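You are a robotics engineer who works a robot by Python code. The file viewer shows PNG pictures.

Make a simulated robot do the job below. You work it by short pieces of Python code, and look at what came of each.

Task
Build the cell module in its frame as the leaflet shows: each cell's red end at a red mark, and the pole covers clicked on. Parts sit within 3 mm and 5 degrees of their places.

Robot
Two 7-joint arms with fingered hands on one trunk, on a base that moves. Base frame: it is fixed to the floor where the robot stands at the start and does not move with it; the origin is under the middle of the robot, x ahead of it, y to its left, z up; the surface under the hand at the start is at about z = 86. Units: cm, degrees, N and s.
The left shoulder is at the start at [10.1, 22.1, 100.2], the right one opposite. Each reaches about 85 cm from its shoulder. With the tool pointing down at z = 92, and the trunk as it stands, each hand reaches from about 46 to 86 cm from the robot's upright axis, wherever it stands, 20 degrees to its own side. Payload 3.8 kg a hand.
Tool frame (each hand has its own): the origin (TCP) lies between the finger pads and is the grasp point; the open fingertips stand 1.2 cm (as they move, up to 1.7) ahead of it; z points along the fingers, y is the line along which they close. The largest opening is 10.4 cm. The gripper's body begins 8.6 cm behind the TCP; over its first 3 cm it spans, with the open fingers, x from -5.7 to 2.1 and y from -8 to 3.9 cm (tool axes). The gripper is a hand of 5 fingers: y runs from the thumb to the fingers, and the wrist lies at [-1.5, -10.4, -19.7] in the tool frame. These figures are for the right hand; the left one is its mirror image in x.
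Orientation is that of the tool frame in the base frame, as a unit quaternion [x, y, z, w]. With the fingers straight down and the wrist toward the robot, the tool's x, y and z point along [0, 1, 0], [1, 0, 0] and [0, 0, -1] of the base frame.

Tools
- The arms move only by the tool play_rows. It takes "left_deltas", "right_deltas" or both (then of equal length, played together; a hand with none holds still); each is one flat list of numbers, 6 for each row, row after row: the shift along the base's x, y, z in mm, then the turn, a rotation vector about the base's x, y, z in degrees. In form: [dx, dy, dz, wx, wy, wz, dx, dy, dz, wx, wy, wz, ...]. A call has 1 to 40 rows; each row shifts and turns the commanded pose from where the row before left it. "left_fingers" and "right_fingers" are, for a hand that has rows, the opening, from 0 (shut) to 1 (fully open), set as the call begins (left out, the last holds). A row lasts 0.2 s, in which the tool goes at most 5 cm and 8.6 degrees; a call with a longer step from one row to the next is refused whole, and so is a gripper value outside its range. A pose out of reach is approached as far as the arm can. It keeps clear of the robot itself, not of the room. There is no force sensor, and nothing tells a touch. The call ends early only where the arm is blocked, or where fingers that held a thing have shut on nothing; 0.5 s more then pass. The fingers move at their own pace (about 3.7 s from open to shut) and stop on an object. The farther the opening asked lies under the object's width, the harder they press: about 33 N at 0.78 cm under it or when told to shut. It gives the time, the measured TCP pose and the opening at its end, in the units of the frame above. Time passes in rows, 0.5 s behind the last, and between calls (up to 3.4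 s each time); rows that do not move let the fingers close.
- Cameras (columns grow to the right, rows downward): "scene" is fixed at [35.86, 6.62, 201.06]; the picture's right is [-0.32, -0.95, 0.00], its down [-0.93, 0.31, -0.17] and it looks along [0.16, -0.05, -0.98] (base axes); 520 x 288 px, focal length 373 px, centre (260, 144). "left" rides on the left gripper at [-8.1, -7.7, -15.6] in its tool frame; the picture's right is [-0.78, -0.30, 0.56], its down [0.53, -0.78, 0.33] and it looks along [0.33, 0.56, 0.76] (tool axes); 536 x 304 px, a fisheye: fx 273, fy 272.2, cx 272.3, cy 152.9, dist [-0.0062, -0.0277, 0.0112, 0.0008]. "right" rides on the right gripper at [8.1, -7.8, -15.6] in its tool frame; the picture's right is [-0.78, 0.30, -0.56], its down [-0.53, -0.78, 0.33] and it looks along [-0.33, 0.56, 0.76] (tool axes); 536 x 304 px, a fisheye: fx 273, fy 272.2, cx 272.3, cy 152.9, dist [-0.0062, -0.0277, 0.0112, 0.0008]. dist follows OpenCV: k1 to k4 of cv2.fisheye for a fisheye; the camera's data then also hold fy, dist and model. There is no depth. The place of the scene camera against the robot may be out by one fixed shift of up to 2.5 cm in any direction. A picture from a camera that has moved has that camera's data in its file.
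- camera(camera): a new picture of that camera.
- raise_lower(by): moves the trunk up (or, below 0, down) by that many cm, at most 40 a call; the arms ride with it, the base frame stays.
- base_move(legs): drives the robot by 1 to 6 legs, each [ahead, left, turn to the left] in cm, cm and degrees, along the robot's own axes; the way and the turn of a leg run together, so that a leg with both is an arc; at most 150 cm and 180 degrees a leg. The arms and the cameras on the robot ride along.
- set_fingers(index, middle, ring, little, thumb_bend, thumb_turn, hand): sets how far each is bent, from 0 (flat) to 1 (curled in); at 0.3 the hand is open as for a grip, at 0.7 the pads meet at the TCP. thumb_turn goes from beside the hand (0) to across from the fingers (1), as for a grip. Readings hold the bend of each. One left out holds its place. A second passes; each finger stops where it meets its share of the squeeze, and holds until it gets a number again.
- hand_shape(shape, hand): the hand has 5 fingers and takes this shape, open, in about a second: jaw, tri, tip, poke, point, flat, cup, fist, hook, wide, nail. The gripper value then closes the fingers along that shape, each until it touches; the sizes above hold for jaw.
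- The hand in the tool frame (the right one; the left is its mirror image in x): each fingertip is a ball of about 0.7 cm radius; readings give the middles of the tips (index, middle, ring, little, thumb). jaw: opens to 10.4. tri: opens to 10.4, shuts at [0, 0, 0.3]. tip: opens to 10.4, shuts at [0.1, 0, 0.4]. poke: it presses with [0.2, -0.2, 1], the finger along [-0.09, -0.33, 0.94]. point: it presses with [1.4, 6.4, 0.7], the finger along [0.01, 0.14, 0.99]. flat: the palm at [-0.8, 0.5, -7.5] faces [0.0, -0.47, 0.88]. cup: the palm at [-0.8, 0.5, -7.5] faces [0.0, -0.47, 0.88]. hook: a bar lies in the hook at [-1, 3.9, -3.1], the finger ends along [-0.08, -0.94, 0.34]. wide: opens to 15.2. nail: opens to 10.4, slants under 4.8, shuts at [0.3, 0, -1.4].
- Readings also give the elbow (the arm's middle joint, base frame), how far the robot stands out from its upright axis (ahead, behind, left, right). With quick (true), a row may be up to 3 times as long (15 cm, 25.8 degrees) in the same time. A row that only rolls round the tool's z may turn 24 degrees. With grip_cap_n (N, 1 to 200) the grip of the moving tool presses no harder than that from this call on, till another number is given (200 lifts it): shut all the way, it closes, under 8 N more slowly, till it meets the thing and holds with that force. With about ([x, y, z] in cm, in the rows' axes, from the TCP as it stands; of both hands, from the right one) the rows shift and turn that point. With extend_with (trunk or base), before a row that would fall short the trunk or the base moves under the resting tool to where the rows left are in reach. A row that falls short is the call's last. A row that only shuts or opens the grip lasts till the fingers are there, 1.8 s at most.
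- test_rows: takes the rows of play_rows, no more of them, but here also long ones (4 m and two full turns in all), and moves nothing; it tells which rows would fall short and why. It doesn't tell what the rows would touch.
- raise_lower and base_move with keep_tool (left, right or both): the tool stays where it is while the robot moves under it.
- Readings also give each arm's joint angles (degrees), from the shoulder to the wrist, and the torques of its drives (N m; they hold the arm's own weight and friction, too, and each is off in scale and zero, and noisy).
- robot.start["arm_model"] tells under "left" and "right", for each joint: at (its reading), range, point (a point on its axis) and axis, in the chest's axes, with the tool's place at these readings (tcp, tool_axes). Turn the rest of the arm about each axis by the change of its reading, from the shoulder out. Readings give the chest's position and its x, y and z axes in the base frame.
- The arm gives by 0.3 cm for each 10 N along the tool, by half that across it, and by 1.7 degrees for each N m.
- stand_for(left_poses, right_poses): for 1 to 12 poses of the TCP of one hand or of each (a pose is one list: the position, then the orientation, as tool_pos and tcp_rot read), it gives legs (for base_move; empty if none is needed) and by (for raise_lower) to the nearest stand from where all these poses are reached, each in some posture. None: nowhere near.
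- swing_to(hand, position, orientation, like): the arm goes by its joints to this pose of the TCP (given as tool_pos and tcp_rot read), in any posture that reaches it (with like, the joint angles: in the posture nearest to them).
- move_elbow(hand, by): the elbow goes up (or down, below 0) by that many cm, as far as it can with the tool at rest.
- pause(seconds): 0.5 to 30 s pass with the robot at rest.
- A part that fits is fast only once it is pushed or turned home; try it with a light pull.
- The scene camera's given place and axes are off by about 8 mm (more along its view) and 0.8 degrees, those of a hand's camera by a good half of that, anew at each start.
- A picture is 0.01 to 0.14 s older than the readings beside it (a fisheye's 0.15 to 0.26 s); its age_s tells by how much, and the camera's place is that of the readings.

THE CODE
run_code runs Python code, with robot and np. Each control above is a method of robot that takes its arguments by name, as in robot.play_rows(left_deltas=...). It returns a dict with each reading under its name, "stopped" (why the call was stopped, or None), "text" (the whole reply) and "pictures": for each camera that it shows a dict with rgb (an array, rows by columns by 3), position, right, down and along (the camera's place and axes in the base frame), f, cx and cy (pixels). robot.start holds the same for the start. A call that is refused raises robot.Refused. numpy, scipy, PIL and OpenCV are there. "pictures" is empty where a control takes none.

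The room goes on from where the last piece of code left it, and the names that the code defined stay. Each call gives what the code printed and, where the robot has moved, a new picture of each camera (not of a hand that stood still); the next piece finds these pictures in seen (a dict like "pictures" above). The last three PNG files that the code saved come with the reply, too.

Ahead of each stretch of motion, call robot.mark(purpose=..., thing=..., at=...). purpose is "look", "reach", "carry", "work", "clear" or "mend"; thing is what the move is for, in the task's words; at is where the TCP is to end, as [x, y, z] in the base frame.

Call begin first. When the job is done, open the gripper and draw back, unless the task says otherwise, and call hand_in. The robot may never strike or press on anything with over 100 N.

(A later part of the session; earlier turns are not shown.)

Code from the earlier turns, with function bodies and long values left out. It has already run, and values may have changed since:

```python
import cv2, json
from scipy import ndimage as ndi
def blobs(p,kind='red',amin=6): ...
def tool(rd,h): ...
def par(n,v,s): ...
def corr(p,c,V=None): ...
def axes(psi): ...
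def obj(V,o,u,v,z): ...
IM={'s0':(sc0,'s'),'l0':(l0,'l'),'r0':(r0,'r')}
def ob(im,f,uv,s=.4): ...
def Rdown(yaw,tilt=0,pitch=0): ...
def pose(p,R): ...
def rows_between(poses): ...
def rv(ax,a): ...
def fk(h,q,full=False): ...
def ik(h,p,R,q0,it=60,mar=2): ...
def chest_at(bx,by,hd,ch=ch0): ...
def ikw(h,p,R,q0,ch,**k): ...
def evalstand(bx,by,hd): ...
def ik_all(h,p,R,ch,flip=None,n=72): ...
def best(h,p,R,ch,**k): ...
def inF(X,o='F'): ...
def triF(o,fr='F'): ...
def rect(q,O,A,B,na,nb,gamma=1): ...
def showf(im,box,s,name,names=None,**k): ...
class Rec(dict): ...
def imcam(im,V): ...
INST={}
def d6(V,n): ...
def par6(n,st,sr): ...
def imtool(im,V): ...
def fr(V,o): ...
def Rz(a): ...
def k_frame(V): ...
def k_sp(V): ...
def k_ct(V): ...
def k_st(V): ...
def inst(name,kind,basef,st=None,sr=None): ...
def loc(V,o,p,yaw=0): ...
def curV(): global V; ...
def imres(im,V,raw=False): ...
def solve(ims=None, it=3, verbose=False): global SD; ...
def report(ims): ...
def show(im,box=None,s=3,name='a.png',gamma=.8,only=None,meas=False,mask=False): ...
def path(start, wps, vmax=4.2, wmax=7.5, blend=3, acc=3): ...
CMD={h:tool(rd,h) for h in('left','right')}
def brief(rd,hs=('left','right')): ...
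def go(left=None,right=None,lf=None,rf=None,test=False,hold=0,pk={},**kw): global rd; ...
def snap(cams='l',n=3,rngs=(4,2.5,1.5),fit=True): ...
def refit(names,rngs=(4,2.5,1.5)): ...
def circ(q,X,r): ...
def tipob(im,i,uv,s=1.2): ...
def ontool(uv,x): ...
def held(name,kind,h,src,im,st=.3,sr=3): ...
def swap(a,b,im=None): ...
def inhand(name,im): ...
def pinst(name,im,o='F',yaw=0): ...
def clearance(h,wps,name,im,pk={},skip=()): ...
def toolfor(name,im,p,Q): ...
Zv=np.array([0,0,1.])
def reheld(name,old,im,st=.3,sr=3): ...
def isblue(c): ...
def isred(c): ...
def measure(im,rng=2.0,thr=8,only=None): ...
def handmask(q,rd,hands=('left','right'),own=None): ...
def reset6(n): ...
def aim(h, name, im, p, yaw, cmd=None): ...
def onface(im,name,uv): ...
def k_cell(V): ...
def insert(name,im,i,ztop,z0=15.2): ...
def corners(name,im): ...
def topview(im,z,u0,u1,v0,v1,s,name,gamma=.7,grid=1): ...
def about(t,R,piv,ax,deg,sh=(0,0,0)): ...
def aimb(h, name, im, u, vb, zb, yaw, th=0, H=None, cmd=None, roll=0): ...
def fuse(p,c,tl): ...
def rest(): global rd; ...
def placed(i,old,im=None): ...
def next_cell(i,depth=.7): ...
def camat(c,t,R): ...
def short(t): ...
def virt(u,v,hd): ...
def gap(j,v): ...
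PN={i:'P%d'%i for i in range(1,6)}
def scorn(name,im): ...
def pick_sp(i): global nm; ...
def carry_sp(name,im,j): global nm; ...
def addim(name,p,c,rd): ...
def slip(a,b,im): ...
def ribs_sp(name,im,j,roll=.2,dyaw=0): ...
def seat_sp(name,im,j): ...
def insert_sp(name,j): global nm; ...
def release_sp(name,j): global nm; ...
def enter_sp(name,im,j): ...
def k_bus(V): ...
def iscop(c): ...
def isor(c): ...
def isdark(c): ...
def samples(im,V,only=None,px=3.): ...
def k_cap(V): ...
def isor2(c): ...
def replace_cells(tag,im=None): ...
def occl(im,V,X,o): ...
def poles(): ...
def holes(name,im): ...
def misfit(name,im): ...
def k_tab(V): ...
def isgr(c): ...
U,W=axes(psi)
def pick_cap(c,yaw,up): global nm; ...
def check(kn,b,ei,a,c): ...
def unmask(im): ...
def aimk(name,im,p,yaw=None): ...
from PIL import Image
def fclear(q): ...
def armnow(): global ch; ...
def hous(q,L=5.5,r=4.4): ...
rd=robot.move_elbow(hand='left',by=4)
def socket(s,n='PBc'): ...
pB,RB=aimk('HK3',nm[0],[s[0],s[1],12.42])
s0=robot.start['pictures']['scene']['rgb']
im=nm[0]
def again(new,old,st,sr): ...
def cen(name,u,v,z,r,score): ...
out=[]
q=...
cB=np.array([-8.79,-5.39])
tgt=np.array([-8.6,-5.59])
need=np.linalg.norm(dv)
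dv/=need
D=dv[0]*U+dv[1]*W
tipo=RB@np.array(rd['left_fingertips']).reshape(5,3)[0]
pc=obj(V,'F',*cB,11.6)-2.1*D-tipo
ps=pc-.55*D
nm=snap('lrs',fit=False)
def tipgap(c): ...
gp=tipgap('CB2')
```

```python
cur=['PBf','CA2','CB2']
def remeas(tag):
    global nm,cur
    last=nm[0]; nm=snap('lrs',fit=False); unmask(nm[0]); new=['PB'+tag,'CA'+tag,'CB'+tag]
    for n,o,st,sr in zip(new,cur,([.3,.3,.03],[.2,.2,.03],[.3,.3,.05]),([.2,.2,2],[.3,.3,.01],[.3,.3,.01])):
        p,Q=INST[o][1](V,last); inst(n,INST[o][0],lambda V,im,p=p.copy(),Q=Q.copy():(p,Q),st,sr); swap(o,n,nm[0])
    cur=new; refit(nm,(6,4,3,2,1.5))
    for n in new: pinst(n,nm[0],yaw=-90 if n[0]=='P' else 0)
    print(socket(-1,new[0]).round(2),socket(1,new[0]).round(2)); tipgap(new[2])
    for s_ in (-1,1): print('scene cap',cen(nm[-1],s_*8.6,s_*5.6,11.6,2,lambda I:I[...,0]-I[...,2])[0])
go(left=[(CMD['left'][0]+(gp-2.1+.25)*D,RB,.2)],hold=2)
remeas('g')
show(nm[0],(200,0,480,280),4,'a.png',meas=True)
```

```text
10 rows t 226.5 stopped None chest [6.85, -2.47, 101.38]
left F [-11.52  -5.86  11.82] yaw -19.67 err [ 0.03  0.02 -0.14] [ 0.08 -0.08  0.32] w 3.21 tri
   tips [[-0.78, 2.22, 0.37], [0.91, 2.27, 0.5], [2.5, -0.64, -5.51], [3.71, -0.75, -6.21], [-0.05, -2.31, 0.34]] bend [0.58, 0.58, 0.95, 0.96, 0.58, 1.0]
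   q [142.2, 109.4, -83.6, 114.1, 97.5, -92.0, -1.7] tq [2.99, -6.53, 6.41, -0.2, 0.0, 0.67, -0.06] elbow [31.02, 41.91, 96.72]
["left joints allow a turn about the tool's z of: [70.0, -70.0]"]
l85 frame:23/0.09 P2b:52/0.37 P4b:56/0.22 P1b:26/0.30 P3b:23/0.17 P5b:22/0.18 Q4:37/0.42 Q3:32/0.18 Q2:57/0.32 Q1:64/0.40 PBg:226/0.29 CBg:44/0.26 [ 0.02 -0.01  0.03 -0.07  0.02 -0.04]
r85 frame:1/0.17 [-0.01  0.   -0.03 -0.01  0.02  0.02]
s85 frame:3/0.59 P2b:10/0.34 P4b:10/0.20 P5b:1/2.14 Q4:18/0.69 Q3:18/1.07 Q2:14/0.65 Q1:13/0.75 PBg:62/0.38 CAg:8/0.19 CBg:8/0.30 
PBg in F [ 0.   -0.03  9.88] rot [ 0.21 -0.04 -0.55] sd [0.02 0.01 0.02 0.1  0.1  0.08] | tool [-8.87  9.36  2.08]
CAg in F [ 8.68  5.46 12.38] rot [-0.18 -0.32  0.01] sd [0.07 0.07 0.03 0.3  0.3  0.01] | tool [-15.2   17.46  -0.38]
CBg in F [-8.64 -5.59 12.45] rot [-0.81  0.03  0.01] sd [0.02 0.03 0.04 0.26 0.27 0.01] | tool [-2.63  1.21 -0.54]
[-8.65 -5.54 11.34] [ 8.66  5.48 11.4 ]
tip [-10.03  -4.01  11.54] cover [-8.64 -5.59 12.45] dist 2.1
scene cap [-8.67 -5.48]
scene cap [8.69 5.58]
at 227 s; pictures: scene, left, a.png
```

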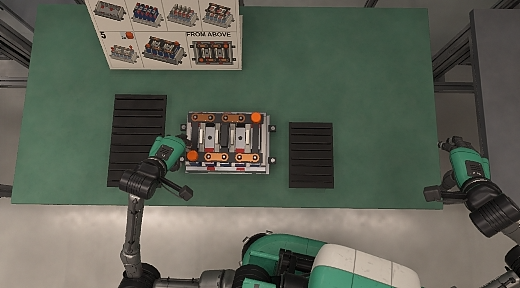

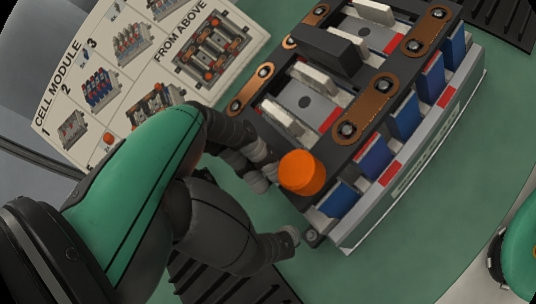

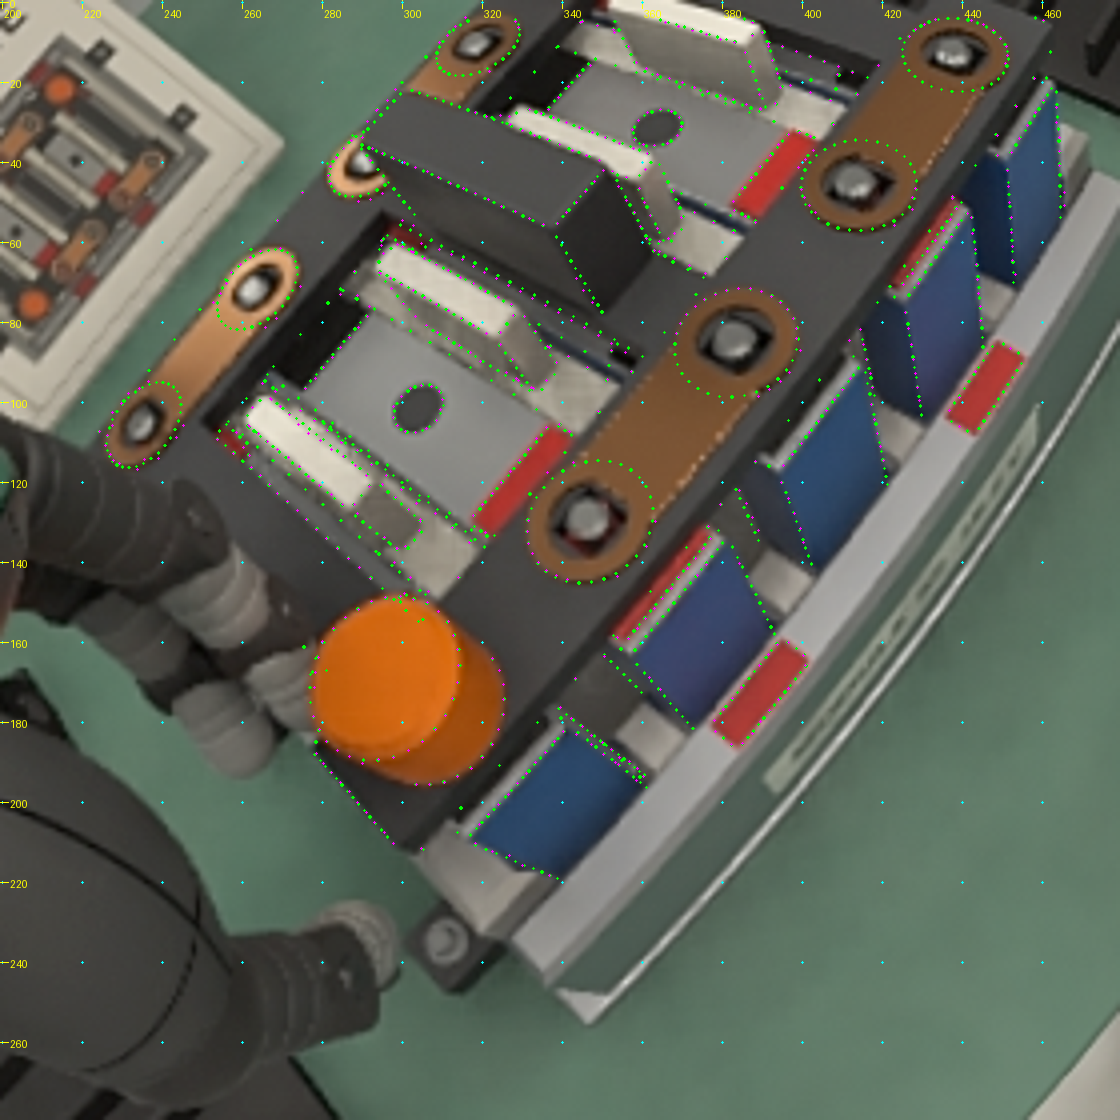

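```python
t=CMD['left'][0]; pe=obj(V,'F',-21,-3,24)
robot.mark(purpose="clear",thing="cell module",at=[float(x) for x in pe])
go(left=[(t-1.*D+.6*Zv,RB,.9),(t-2*D+3.5*Zv,RB,2),(pe,RB,2.6)],pk=dict(blend=.8),lf=1.,hold=2)
remeas('h')
im=nm[0]
for n in [PN[i] for i in sorted(PN)]+['Q1','Q2','Q3','Q4']+cur:
    p,Q=INST[n][1](V,im); M=fr(V,'F')[1].T@Q
    print(n,inF(p).round(2),'tilt',np.degrees(M[:2,2]).round(1),'yaw',round((np.degrees(np.arctan2(M[1,0],M[0,0]))+45)%90-45,1))
show(im,(295,0,520,245),5,'a.png',meas=True)
Image.fromarray(IM[nm[-1]][0]['rgb']).resize((1560,864),Image.LANCZOS).save('c.png')
```

```text
11 rows t 228.9 stopped None chest [6.85, -2.48, 101.38]
left F [-20.85  -3.11  23.91] yaw -19.67 err [ 0.15 -0.11 -0.09] [ 0.08 -0.08  0.32] w 10.31 tri
   tips [[-0.92, 5.7, 0.36], [0.77, 5.91, 0.39], [2.5, -0.64, -5.51], [3.71, -0.75, -6.21], [-0.01, -6.02, 0.19]] bend [0.31, 0.3, 0.95, 0.96, 0.3, 0.97]
   q [144.8, 87.4, -69.7, 76.0, 90.6, -109.8, -17.1] tq [4.74, -7.68, 4.42, 1.64, 0.05, 0.71, -0.09] elbow [38.55, 37.98, 103.17]
["left joints allow a turn about the tool's z of: [20.0, -50.0]"]
l86 frame:4/0.05 P2b:26/0.12 P4b:29/0.13 P1b:3/0.50 P3b:9/0.23 P5b:7/0.12 Q4:35/0.24 Q3:14/0.13 Q2:39/0.28 Q1:38/0.20 PBh:240/0.29 CAh:21/0.15 CBh:37/0.12 [-0.01  0.06  0.01 -0.1   0.01 -0.03]
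r86 frame:1/0.14 [-0.01  0.   -0.03 -0.01  0.02  0.02]
s86 frame:3/0.57 P2b:11/0.40 P4b:10/0.20 P5b:2/1.72 Q4:17/0.67 Q3:18/1.07 Q2:14/0.68 Q1:12/0.63 PBh:63/0.35 CAh:8/0.21 CBh:9/0.67 
PBh in F [ 0.02 -0.02  9.87] rot [ 0.24  0.1  -0.63] sd [0.02 0.02 0.02 0.11 0.14 0.1 ] | tool [-18.63   9.91  14.11]
CAh in F [ 8.66  5.46 12.37] rot [-0.18 -0.31  0.01] sd [0.04 0.03 0.03 0.3  0.3  0.01] | tool [-24.93  17.99  11.65]
CBh in F [-8.66 -5.57 12.45] rot [-0.82  0.05  0.01] sd [0.02 0.02 0.05 0.29 0.29 0.01] | tool [-12.34   1.76  11.49]
[-8.64 -5.53 11.35] [ 8.68  5.47 11.37]
tip [-18.12   1.96  23.56] cover [-8.66 -5.57 12.45] dist 12.1
scene cap [-8.71 -5.49]
scene cap [8.69 5.57]
P1b [-8.6   0.08  9.61] tilt [ 0.3 -0.2] yaw -0.6
P2b [-4.33  0.02  9.64] tilt [ 0.3 -0.1] yaw 0.0
P3b [0.01 0.01 9.63] tilt [ 0.2 -0.2] yaw -0.5
P4b [ 4.3  -0.    9.63] tilt [-0. -0.] yaw -0.6
P5b [ 8.57 -0.07  9.63] tilt [-0.  -0.4] yaw -0.0
Q1 [-6.56  0.04  9.35] tilt [-0.3 -0.3] yaw -0.0
Q2 [-2.25  0.01  9.34] tilt [ 0.5 -0. ] yaw -0.6
Q3 [ 2.09 -0.11  9.31] tilt [ 0.3 -0. ] yaw -0.1
Q4 [6.34 0.   9.38] tilt [ 0.8 -0.3] yaw 0.1
PBh [ 0.02 -0.02  9.87] tilt [ 0.1 -0.2] yaw -0.6
CAh [ 8.66  5.46 12.37] tilt [-0.3  0.2] yaw 0.0
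CBh [-8.66 -5.57 12.45] tilt [0.1 0.8] yaw 0.0
at 229 s; pictures: scene, left, a.png, c.png
```

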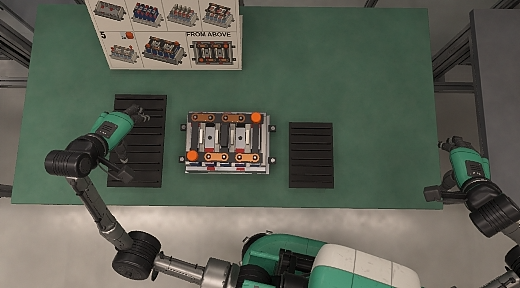

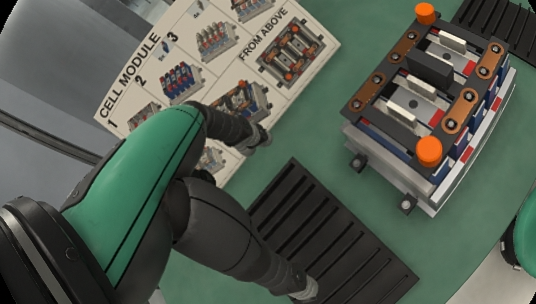

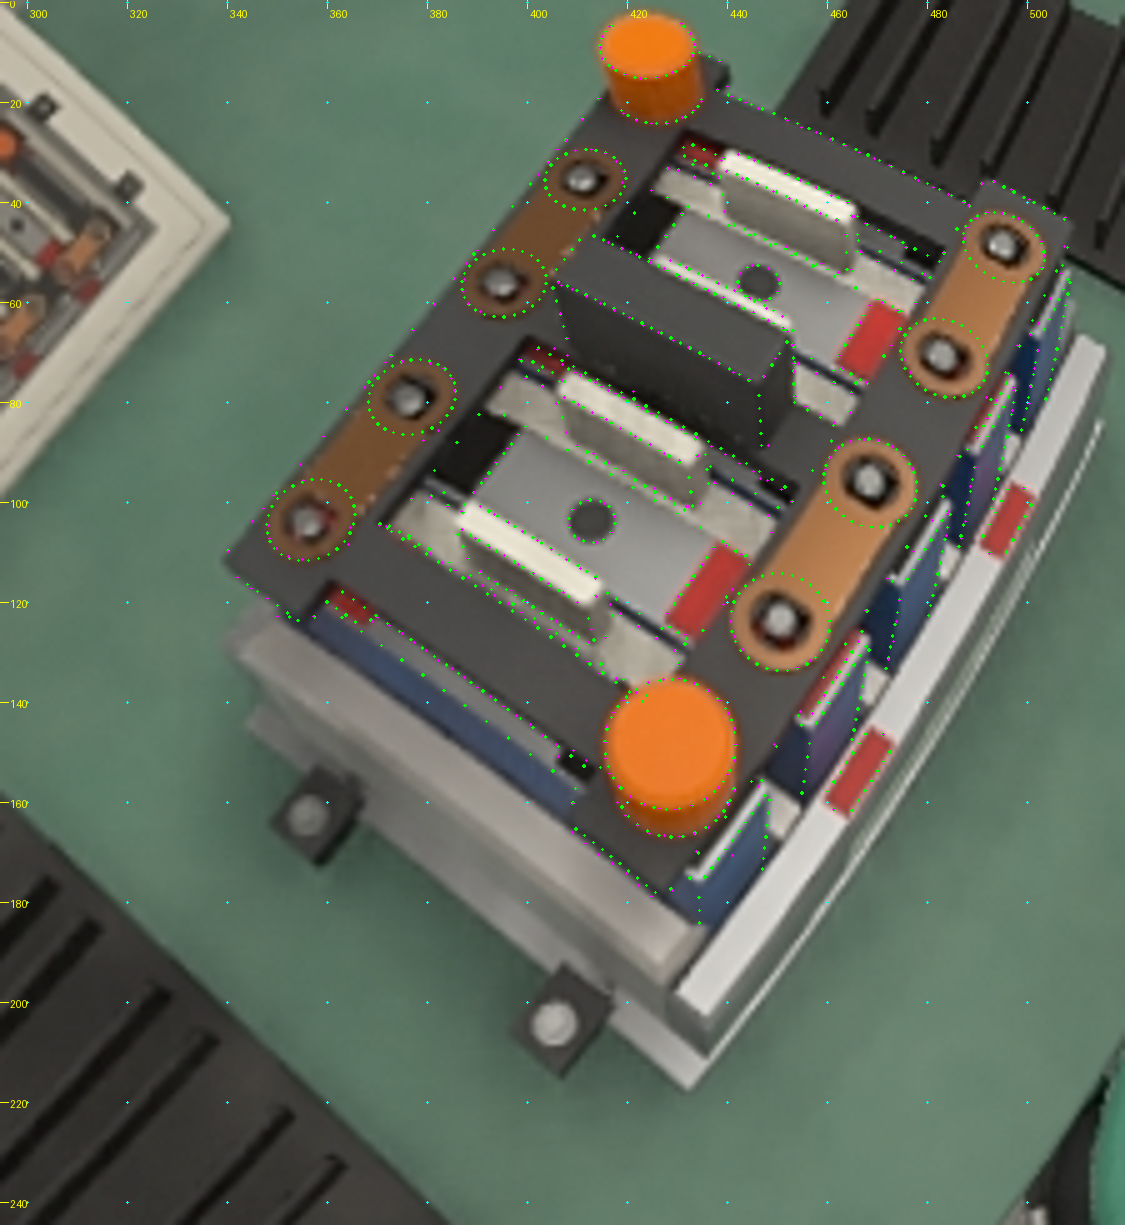

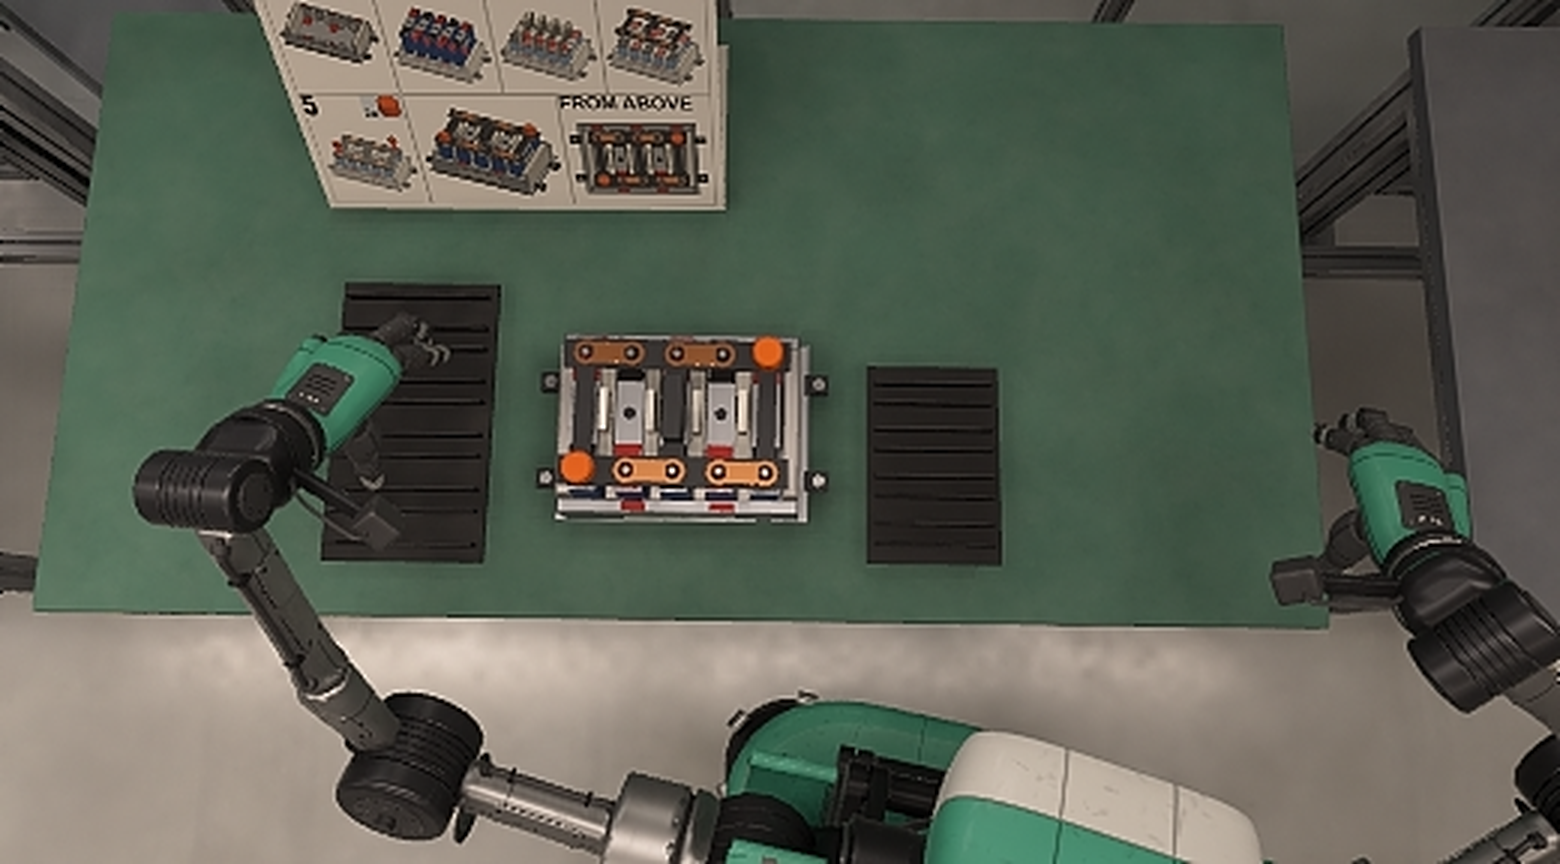

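Request:
hand_in()

```text
Handed in.
```

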